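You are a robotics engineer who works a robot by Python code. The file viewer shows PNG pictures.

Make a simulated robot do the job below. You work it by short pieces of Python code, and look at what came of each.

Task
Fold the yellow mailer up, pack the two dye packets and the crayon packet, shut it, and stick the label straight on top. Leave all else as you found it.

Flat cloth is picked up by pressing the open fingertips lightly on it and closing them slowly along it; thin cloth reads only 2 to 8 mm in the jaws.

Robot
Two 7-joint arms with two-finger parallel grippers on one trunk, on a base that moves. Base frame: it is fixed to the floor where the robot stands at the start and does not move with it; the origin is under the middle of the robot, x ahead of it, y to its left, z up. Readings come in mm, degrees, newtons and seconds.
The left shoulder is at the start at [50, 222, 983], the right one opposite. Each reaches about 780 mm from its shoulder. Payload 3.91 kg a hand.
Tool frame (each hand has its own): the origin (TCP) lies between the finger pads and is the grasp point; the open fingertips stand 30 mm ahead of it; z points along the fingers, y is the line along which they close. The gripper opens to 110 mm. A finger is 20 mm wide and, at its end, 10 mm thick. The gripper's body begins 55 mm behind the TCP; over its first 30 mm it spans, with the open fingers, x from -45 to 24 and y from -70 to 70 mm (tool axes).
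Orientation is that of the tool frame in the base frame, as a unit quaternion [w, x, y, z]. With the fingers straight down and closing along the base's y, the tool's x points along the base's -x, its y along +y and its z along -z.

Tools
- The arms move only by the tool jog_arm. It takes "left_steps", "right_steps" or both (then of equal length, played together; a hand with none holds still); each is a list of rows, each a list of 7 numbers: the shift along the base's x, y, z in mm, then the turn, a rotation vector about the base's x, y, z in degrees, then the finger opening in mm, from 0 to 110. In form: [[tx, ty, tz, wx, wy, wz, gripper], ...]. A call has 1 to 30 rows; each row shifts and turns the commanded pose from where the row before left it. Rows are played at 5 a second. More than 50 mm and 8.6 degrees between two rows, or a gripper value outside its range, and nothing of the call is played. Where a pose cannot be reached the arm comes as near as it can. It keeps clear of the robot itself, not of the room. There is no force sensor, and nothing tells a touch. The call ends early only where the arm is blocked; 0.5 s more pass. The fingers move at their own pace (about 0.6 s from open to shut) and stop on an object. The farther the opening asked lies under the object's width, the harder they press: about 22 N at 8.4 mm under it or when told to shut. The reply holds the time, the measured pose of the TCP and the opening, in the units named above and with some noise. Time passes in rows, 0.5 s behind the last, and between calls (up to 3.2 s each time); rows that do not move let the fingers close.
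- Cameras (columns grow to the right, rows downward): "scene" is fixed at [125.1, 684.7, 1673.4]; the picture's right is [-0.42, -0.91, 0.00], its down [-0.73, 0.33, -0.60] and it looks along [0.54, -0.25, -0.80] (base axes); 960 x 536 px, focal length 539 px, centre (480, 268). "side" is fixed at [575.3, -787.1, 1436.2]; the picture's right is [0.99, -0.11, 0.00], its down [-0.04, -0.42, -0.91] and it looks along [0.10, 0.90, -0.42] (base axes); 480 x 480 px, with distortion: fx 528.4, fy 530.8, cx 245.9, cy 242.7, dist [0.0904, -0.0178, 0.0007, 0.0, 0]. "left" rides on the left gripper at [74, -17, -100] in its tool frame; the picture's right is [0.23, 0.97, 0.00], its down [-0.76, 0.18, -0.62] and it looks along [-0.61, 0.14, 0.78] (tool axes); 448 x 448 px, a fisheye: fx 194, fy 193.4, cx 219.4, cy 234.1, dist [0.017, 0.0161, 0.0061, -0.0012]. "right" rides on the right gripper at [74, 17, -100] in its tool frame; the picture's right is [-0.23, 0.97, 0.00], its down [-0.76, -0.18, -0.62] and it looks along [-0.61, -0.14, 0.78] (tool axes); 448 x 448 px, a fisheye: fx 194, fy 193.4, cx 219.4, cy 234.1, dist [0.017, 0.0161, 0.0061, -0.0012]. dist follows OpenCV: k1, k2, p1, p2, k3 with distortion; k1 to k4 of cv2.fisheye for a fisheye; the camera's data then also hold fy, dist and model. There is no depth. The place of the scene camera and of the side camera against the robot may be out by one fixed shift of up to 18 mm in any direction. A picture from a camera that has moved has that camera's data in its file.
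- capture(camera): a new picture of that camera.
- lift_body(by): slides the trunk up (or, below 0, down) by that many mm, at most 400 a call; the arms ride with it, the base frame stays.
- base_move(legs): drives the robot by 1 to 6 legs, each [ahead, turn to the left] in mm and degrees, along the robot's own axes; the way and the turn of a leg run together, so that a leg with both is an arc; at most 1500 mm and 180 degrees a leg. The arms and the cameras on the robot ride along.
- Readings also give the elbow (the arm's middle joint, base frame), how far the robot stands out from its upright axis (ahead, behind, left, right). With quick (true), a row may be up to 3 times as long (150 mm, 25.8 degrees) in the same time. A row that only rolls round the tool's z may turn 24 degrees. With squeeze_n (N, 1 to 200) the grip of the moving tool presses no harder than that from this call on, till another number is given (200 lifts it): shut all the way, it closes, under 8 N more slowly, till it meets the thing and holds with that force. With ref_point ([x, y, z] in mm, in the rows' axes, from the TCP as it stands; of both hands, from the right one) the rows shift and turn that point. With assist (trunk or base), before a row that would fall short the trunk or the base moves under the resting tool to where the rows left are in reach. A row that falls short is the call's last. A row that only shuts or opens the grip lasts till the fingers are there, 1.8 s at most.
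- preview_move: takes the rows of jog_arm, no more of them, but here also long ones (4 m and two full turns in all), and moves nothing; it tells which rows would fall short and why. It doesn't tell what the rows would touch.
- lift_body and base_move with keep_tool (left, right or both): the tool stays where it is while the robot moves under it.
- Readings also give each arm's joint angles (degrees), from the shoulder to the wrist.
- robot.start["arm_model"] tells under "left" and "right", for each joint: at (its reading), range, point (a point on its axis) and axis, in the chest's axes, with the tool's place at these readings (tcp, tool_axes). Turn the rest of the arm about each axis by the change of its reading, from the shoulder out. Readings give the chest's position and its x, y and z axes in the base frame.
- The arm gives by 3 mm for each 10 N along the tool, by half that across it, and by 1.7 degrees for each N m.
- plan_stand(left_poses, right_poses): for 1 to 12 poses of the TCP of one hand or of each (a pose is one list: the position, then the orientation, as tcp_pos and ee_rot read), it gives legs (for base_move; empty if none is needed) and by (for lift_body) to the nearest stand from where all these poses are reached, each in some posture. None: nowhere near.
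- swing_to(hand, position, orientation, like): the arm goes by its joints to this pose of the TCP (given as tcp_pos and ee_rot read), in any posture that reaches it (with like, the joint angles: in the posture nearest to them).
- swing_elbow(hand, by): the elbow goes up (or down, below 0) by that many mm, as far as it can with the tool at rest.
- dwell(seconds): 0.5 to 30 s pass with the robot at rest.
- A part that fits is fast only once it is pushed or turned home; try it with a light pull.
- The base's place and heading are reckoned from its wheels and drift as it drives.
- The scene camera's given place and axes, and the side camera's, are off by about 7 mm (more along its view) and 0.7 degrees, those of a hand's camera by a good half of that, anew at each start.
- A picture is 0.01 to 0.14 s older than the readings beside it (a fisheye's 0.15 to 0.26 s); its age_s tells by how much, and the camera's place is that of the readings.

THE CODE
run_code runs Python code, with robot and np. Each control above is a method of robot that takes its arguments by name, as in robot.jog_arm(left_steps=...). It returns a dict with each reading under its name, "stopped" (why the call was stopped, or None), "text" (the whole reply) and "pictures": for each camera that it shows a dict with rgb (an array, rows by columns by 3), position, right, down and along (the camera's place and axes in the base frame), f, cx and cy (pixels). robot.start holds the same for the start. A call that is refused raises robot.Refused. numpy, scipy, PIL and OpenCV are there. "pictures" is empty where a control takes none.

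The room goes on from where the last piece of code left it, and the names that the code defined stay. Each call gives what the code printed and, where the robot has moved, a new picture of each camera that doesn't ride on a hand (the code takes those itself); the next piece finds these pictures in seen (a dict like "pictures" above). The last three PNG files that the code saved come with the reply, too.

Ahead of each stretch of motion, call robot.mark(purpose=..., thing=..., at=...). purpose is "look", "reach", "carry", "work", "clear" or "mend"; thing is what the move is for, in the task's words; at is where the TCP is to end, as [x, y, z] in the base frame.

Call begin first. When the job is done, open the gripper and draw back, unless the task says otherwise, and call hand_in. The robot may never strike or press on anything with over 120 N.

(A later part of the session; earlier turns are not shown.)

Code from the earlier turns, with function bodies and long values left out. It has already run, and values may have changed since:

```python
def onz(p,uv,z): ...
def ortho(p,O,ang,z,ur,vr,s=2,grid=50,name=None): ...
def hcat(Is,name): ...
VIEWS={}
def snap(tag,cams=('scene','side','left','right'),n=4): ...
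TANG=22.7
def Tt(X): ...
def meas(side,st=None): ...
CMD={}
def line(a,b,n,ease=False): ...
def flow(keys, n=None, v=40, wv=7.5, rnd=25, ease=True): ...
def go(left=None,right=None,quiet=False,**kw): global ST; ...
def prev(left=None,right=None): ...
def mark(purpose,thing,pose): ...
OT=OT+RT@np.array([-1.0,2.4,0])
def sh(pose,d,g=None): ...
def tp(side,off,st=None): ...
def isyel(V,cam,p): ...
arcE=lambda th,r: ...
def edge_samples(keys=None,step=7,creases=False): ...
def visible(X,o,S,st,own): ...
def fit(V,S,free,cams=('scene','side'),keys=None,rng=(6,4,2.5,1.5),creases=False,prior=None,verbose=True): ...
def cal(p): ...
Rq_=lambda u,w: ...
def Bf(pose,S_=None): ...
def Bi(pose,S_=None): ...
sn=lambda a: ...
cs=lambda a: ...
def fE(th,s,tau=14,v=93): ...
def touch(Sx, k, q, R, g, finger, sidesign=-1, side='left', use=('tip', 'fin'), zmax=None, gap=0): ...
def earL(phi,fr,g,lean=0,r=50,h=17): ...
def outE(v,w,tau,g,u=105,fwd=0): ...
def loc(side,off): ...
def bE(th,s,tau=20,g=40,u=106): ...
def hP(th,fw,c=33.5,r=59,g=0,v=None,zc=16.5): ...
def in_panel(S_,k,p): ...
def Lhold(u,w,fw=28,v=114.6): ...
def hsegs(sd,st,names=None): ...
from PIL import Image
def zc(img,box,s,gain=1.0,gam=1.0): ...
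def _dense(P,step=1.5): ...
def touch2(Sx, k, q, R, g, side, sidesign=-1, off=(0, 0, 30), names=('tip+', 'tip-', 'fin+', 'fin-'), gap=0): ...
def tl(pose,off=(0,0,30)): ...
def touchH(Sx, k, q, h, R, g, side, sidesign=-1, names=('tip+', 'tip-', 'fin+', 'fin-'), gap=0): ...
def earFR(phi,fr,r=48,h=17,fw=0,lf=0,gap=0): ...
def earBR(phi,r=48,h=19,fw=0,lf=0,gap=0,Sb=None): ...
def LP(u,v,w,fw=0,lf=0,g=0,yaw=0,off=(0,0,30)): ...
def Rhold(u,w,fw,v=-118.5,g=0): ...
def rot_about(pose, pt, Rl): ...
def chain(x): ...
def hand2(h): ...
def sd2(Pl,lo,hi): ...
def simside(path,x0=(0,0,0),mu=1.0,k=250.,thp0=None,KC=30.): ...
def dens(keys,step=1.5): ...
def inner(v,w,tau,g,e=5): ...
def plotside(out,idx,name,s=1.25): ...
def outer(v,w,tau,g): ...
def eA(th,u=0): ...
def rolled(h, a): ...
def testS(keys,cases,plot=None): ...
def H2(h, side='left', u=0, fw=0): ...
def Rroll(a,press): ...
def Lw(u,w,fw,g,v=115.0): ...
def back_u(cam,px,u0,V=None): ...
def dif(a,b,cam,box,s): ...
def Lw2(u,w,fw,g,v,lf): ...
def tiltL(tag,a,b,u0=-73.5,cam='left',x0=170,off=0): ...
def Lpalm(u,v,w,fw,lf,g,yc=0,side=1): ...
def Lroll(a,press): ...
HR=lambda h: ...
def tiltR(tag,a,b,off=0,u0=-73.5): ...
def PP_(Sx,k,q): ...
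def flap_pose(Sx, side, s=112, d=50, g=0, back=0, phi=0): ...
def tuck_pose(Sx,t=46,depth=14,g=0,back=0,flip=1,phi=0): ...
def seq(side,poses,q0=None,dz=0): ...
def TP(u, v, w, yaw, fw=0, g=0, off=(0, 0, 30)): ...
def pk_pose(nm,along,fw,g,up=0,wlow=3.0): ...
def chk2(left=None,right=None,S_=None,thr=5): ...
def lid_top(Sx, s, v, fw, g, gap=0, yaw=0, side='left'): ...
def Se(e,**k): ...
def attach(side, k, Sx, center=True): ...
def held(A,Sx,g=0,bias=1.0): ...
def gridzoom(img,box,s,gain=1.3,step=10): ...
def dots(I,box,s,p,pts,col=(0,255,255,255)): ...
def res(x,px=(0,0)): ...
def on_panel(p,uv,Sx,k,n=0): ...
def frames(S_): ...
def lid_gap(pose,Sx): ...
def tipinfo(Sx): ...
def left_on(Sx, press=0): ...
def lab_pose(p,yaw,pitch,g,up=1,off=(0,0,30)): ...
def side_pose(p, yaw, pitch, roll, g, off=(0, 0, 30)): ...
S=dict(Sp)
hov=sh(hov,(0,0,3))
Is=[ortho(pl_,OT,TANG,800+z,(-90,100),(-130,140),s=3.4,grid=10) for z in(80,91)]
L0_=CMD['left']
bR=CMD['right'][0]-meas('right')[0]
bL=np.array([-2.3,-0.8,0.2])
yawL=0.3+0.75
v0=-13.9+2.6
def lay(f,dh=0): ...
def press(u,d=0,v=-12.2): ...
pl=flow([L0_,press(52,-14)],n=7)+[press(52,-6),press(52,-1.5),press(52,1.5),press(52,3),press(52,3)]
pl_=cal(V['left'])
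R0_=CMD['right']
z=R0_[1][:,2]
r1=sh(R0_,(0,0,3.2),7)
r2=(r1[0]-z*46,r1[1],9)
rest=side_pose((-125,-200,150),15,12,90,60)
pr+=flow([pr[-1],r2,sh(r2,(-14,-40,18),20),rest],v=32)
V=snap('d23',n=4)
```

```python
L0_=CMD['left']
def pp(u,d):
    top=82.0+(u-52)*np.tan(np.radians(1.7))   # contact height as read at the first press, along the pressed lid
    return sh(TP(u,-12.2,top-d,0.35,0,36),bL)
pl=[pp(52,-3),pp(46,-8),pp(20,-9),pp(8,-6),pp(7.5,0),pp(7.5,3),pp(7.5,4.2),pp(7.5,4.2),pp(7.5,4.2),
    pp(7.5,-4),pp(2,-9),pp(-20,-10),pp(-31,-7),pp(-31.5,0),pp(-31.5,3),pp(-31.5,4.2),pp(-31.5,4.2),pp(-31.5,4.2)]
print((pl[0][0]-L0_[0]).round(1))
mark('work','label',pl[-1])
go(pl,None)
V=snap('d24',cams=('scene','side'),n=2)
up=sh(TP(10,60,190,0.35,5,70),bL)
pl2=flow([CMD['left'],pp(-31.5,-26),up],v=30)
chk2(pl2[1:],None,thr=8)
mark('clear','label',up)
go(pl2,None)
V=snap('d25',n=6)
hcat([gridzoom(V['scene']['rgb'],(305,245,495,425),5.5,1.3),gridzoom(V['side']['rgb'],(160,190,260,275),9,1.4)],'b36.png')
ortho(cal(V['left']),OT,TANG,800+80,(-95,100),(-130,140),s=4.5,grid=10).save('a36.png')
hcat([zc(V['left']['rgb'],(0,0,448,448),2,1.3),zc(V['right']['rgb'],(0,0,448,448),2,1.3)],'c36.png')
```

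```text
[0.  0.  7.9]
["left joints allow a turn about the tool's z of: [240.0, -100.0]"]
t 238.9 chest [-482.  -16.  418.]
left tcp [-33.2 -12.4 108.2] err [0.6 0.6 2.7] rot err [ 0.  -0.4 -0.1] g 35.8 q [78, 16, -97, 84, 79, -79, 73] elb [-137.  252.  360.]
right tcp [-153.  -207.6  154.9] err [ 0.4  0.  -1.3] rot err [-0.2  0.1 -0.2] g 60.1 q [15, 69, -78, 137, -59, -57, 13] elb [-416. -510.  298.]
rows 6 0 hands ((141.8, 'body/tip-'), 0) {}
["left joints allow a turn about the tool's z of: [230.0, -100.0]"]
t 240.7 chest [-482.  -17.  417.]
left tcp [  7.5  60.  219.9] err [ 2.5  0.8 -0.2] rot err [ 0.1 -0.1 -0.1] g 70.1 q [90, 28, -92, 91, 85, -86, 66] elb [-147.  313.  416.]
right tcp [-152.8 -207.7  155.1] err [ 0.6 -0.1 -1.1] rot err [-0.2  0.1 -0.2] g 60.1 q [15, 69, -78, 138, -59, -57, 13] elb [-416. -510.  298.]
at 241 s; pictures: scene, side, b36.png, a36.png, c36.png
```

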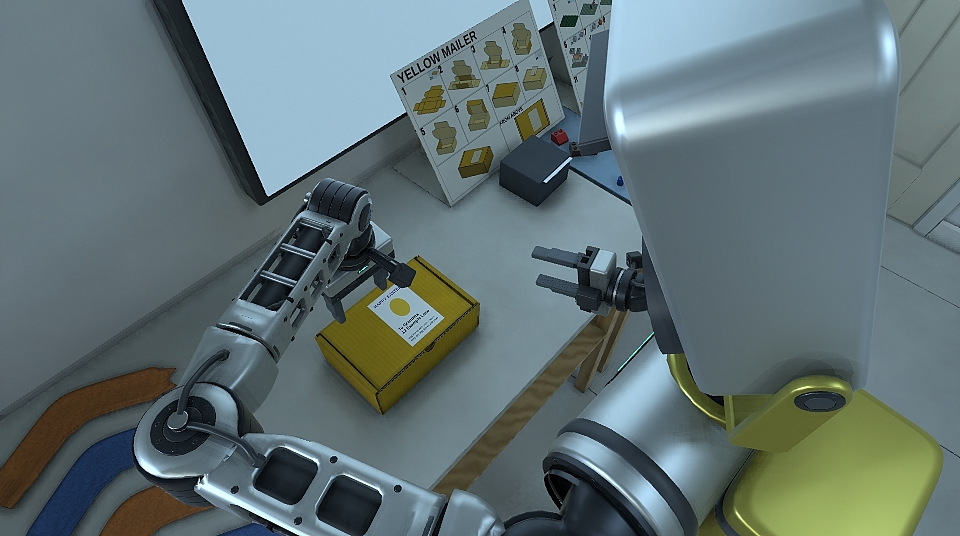

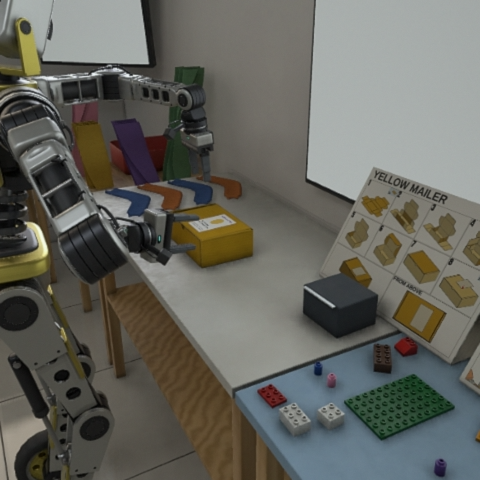

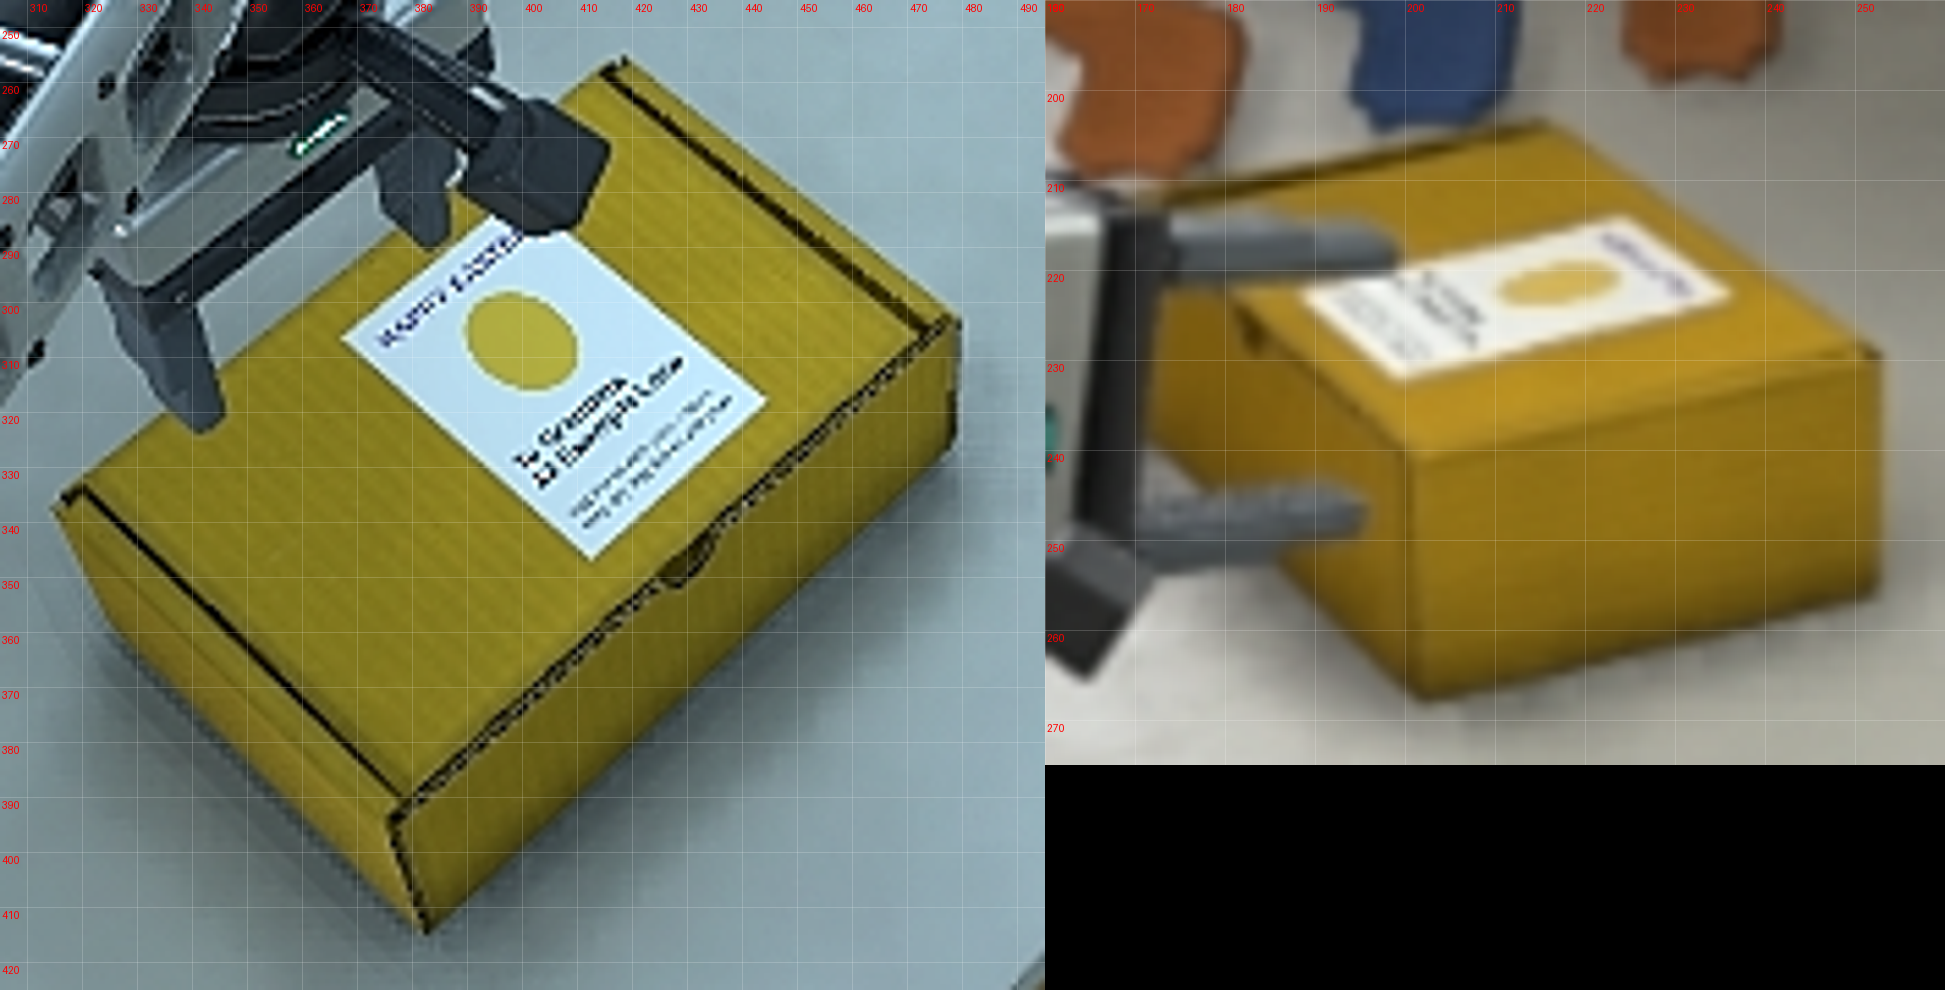

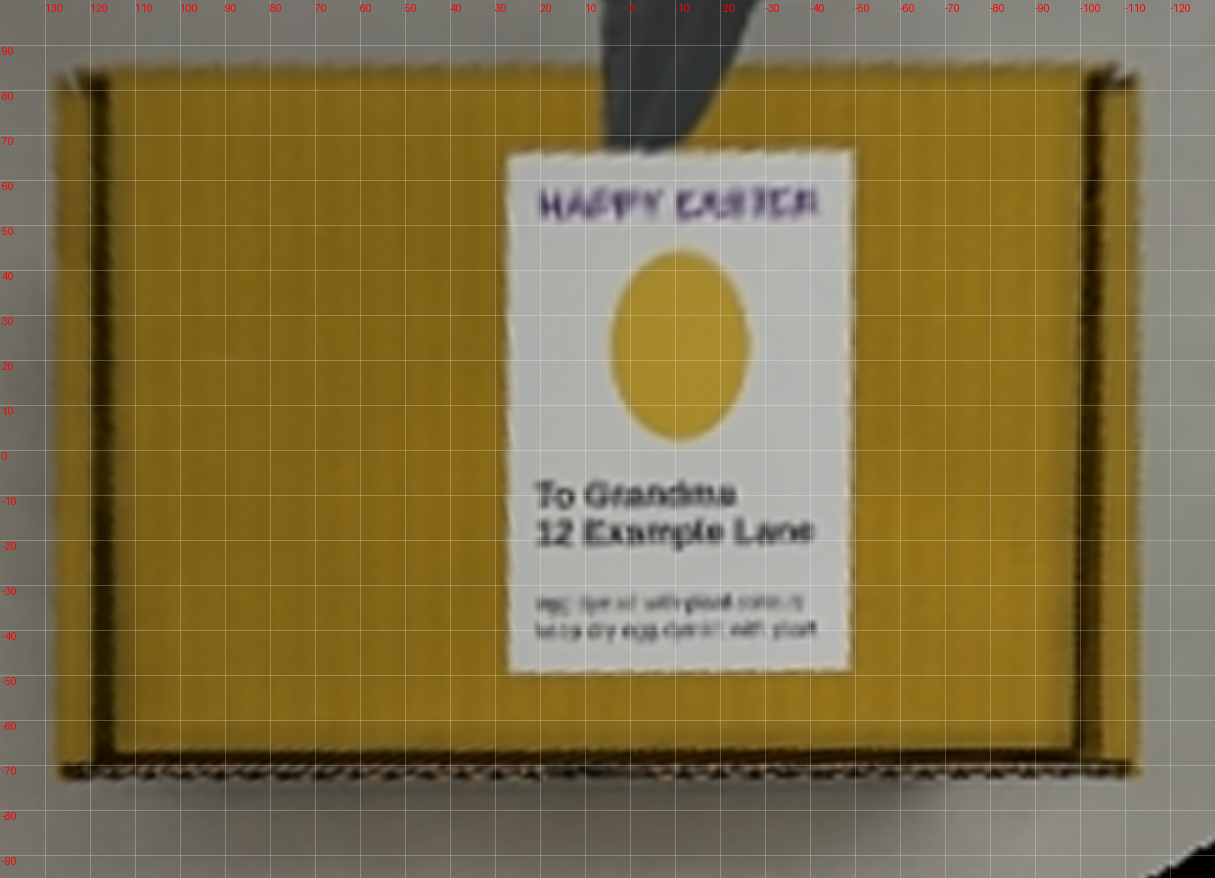

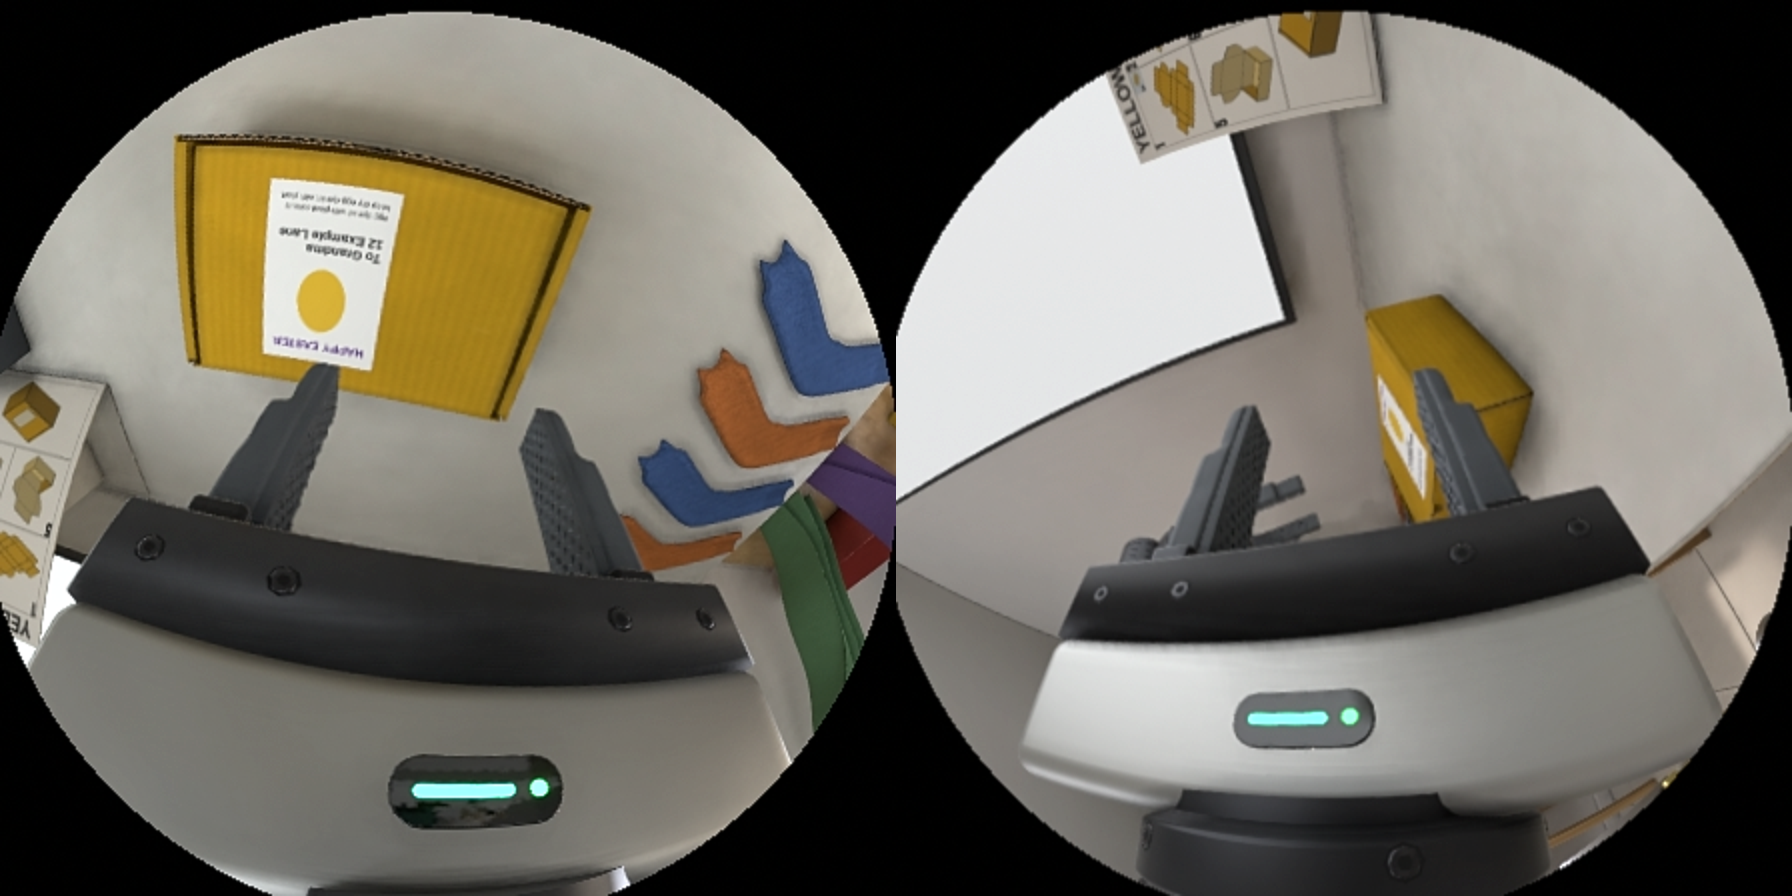

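```python
Sa=fit(V,dict(S,front=90.3),['u','v','yaw','back','lid'],cams=('scene','side','left'),creases=True)
ST=robot.dwell(seconds=4)
V2b=snap('d26',n=6)
Sb=fit(V2b,Sa,['u','v','yaw','back','lid'],cams=('scene','side','left'),creases=True)
print('lid elevation',180-Sa['back']-Sa['lid'],'->',180-Sb['back']-Sb['lid'])
pl_=cal(V2b['left'])
c={k:Tt(onz(pl_,uv,800+z)) for k,uv,z in(('NR',(135.3,89.2),78.7),('NL',(202.2,96.8),78.7),('FR',(131.3,176.7),81),('FL',(186,185.5),81))}
d=(c['FL']+c['FR']-c['NL']-c['NR'])/2; print('label yaw',np.degrees(np.arctan2(d[1],d[0])).round(2),'box yaw',Sb['yaw'],'centre',(sum(c.values())/4).round(1))
for k in('v0','v1','v2','v3'): print(k,VIEWS[k]['st']['robot x, y, heading'] if 'st' in VIEWS[k] else None)
A=VIEWS['v0']
O=Image.new('RGB',(1920,536)); O.paste(Image.fromarray(A['scene']['rgb']),(0,0)); O.paste(Image.fromarray(V2b['scene']['rgb']),(960,0)); O.save('a37.png')
hcat([zc(A['side']['rgb'],(0,0,480,480),2,1.3),zc(V2b['side']['rgb'],(0,0,480,480),2,1.3)],'b37.png')
```

```text
{'u': 3.5, 'v': 6.9, 'yaw': 0.2, 'back': 87.2, 'lid': 94.1} n [('scene', 449), ('side', 391), ('left', 523)] med 0.42
{'u': 3.3, 'v': 6.5, 'yaw': 0.3, 'back': 87.4, 'lid': 93.7} n [('scene', 462), ('side', 395), ('left', 447)] med 0.4
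lid elevation -1.2600000000000051 -> -1.1000000000000085
label yaw 0.4 box yaw 0.28 centre [  8.2 -11.   79.9]
v0 [0.6, 0.3, -0.0]
v1 [161.9, 396.6, 20.1]
v2 [162.0, 396.6, 20.1]
v3 [162.0, 396.7, 20.1]
at 245 s; pictures: scene, side, a37.png, b37.png
```

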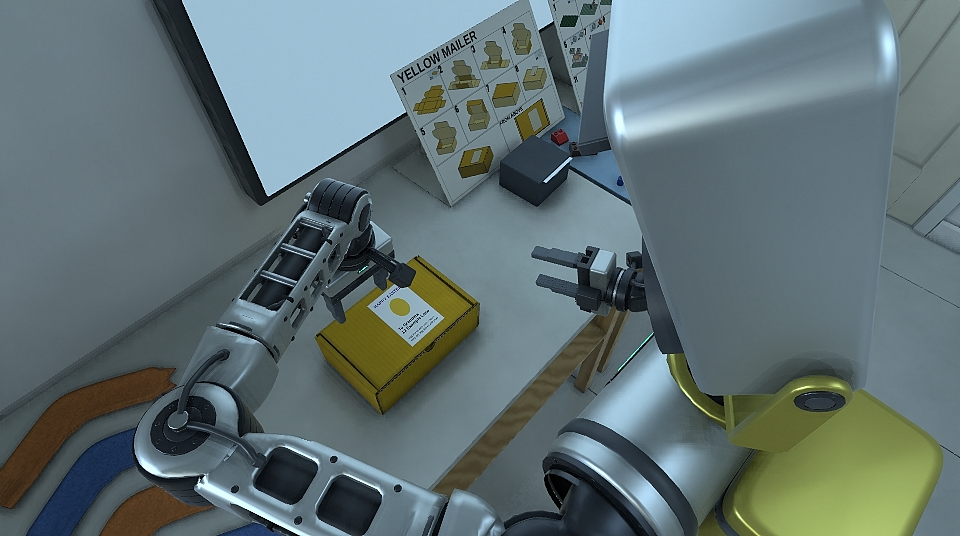

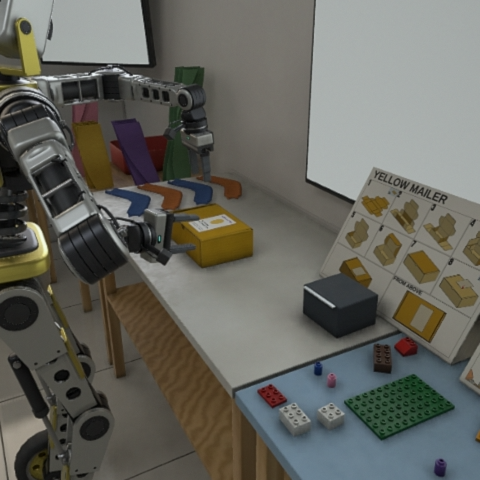

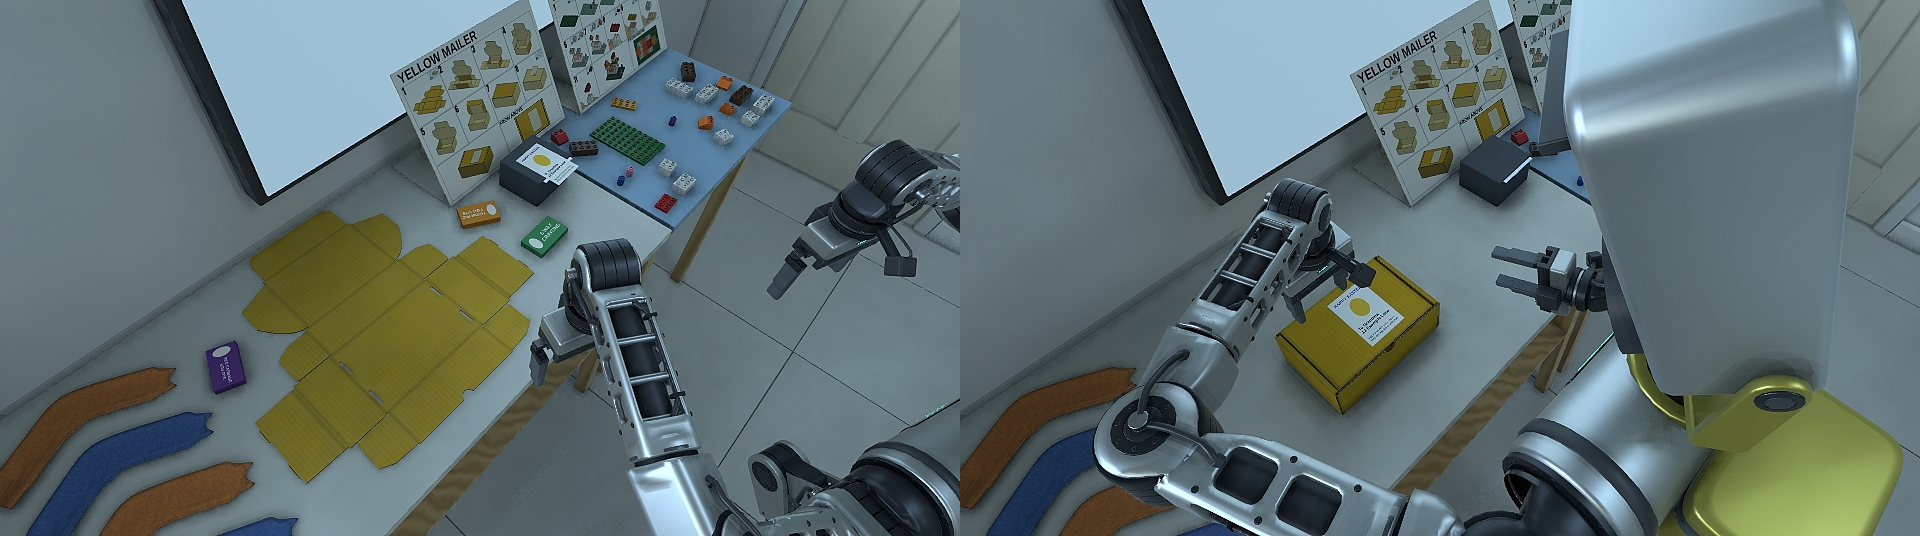

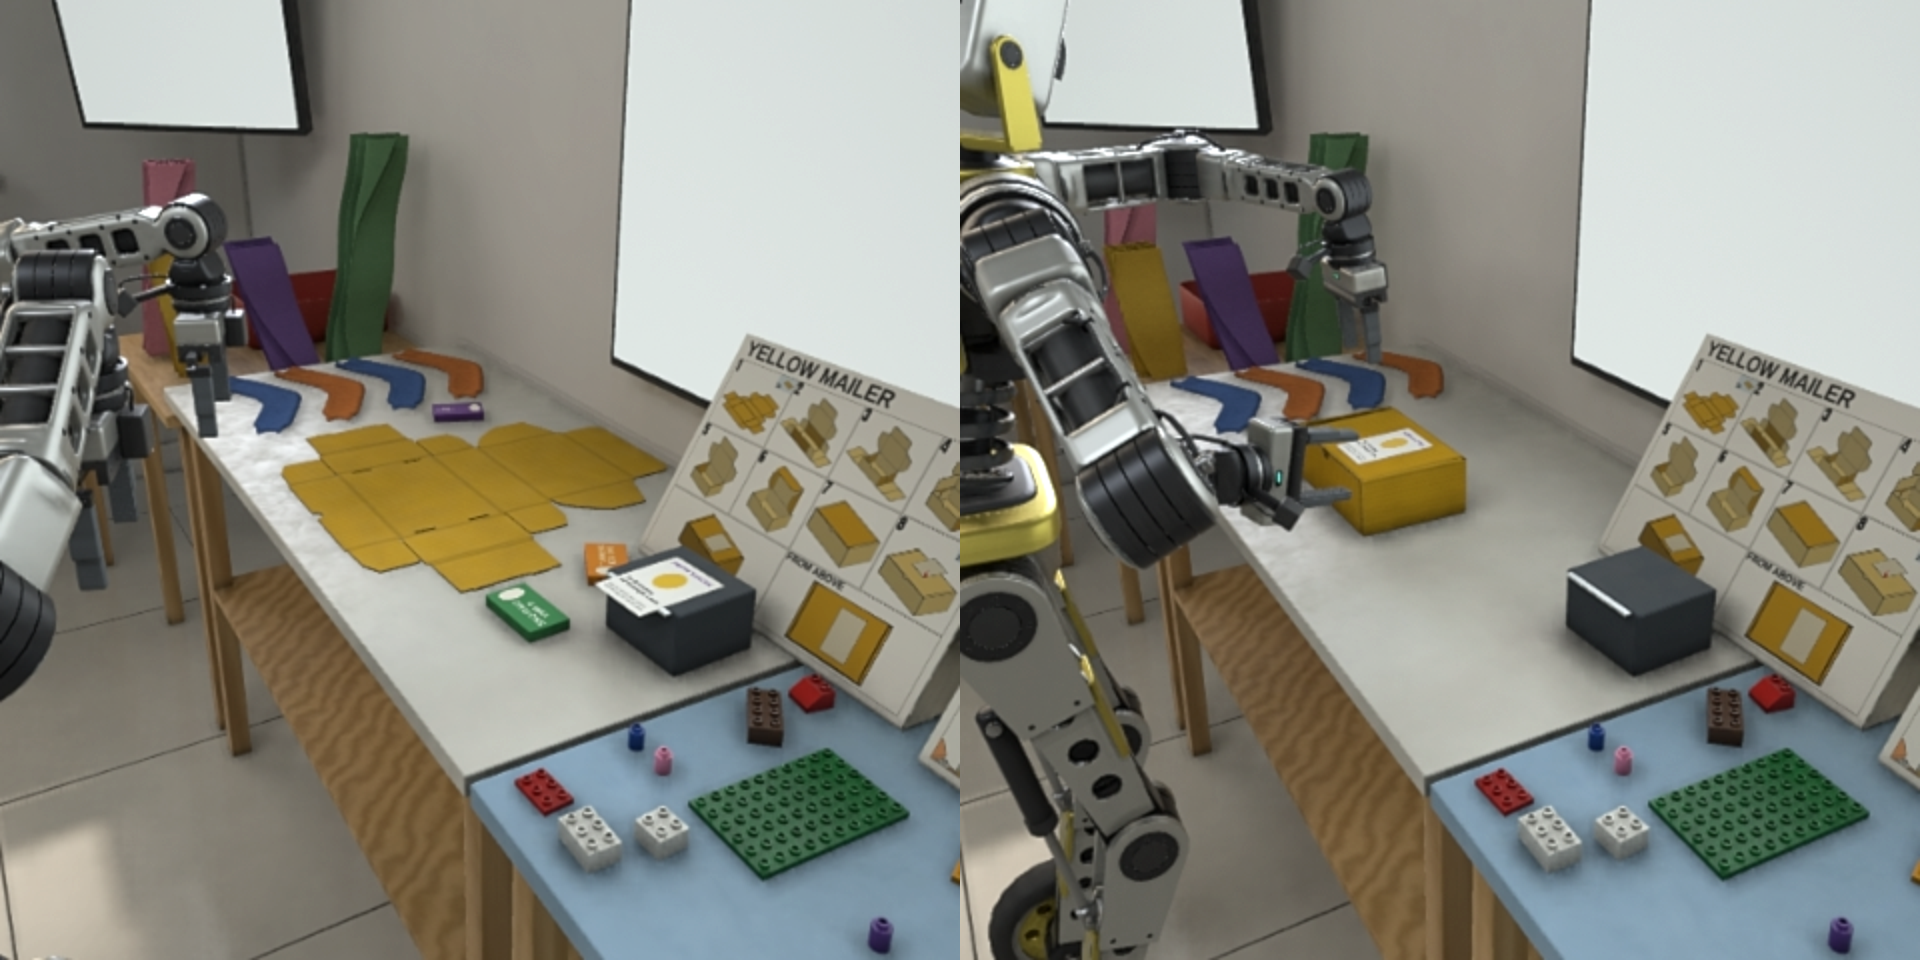

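Request:
hand_in()

```text
Handed in.
```

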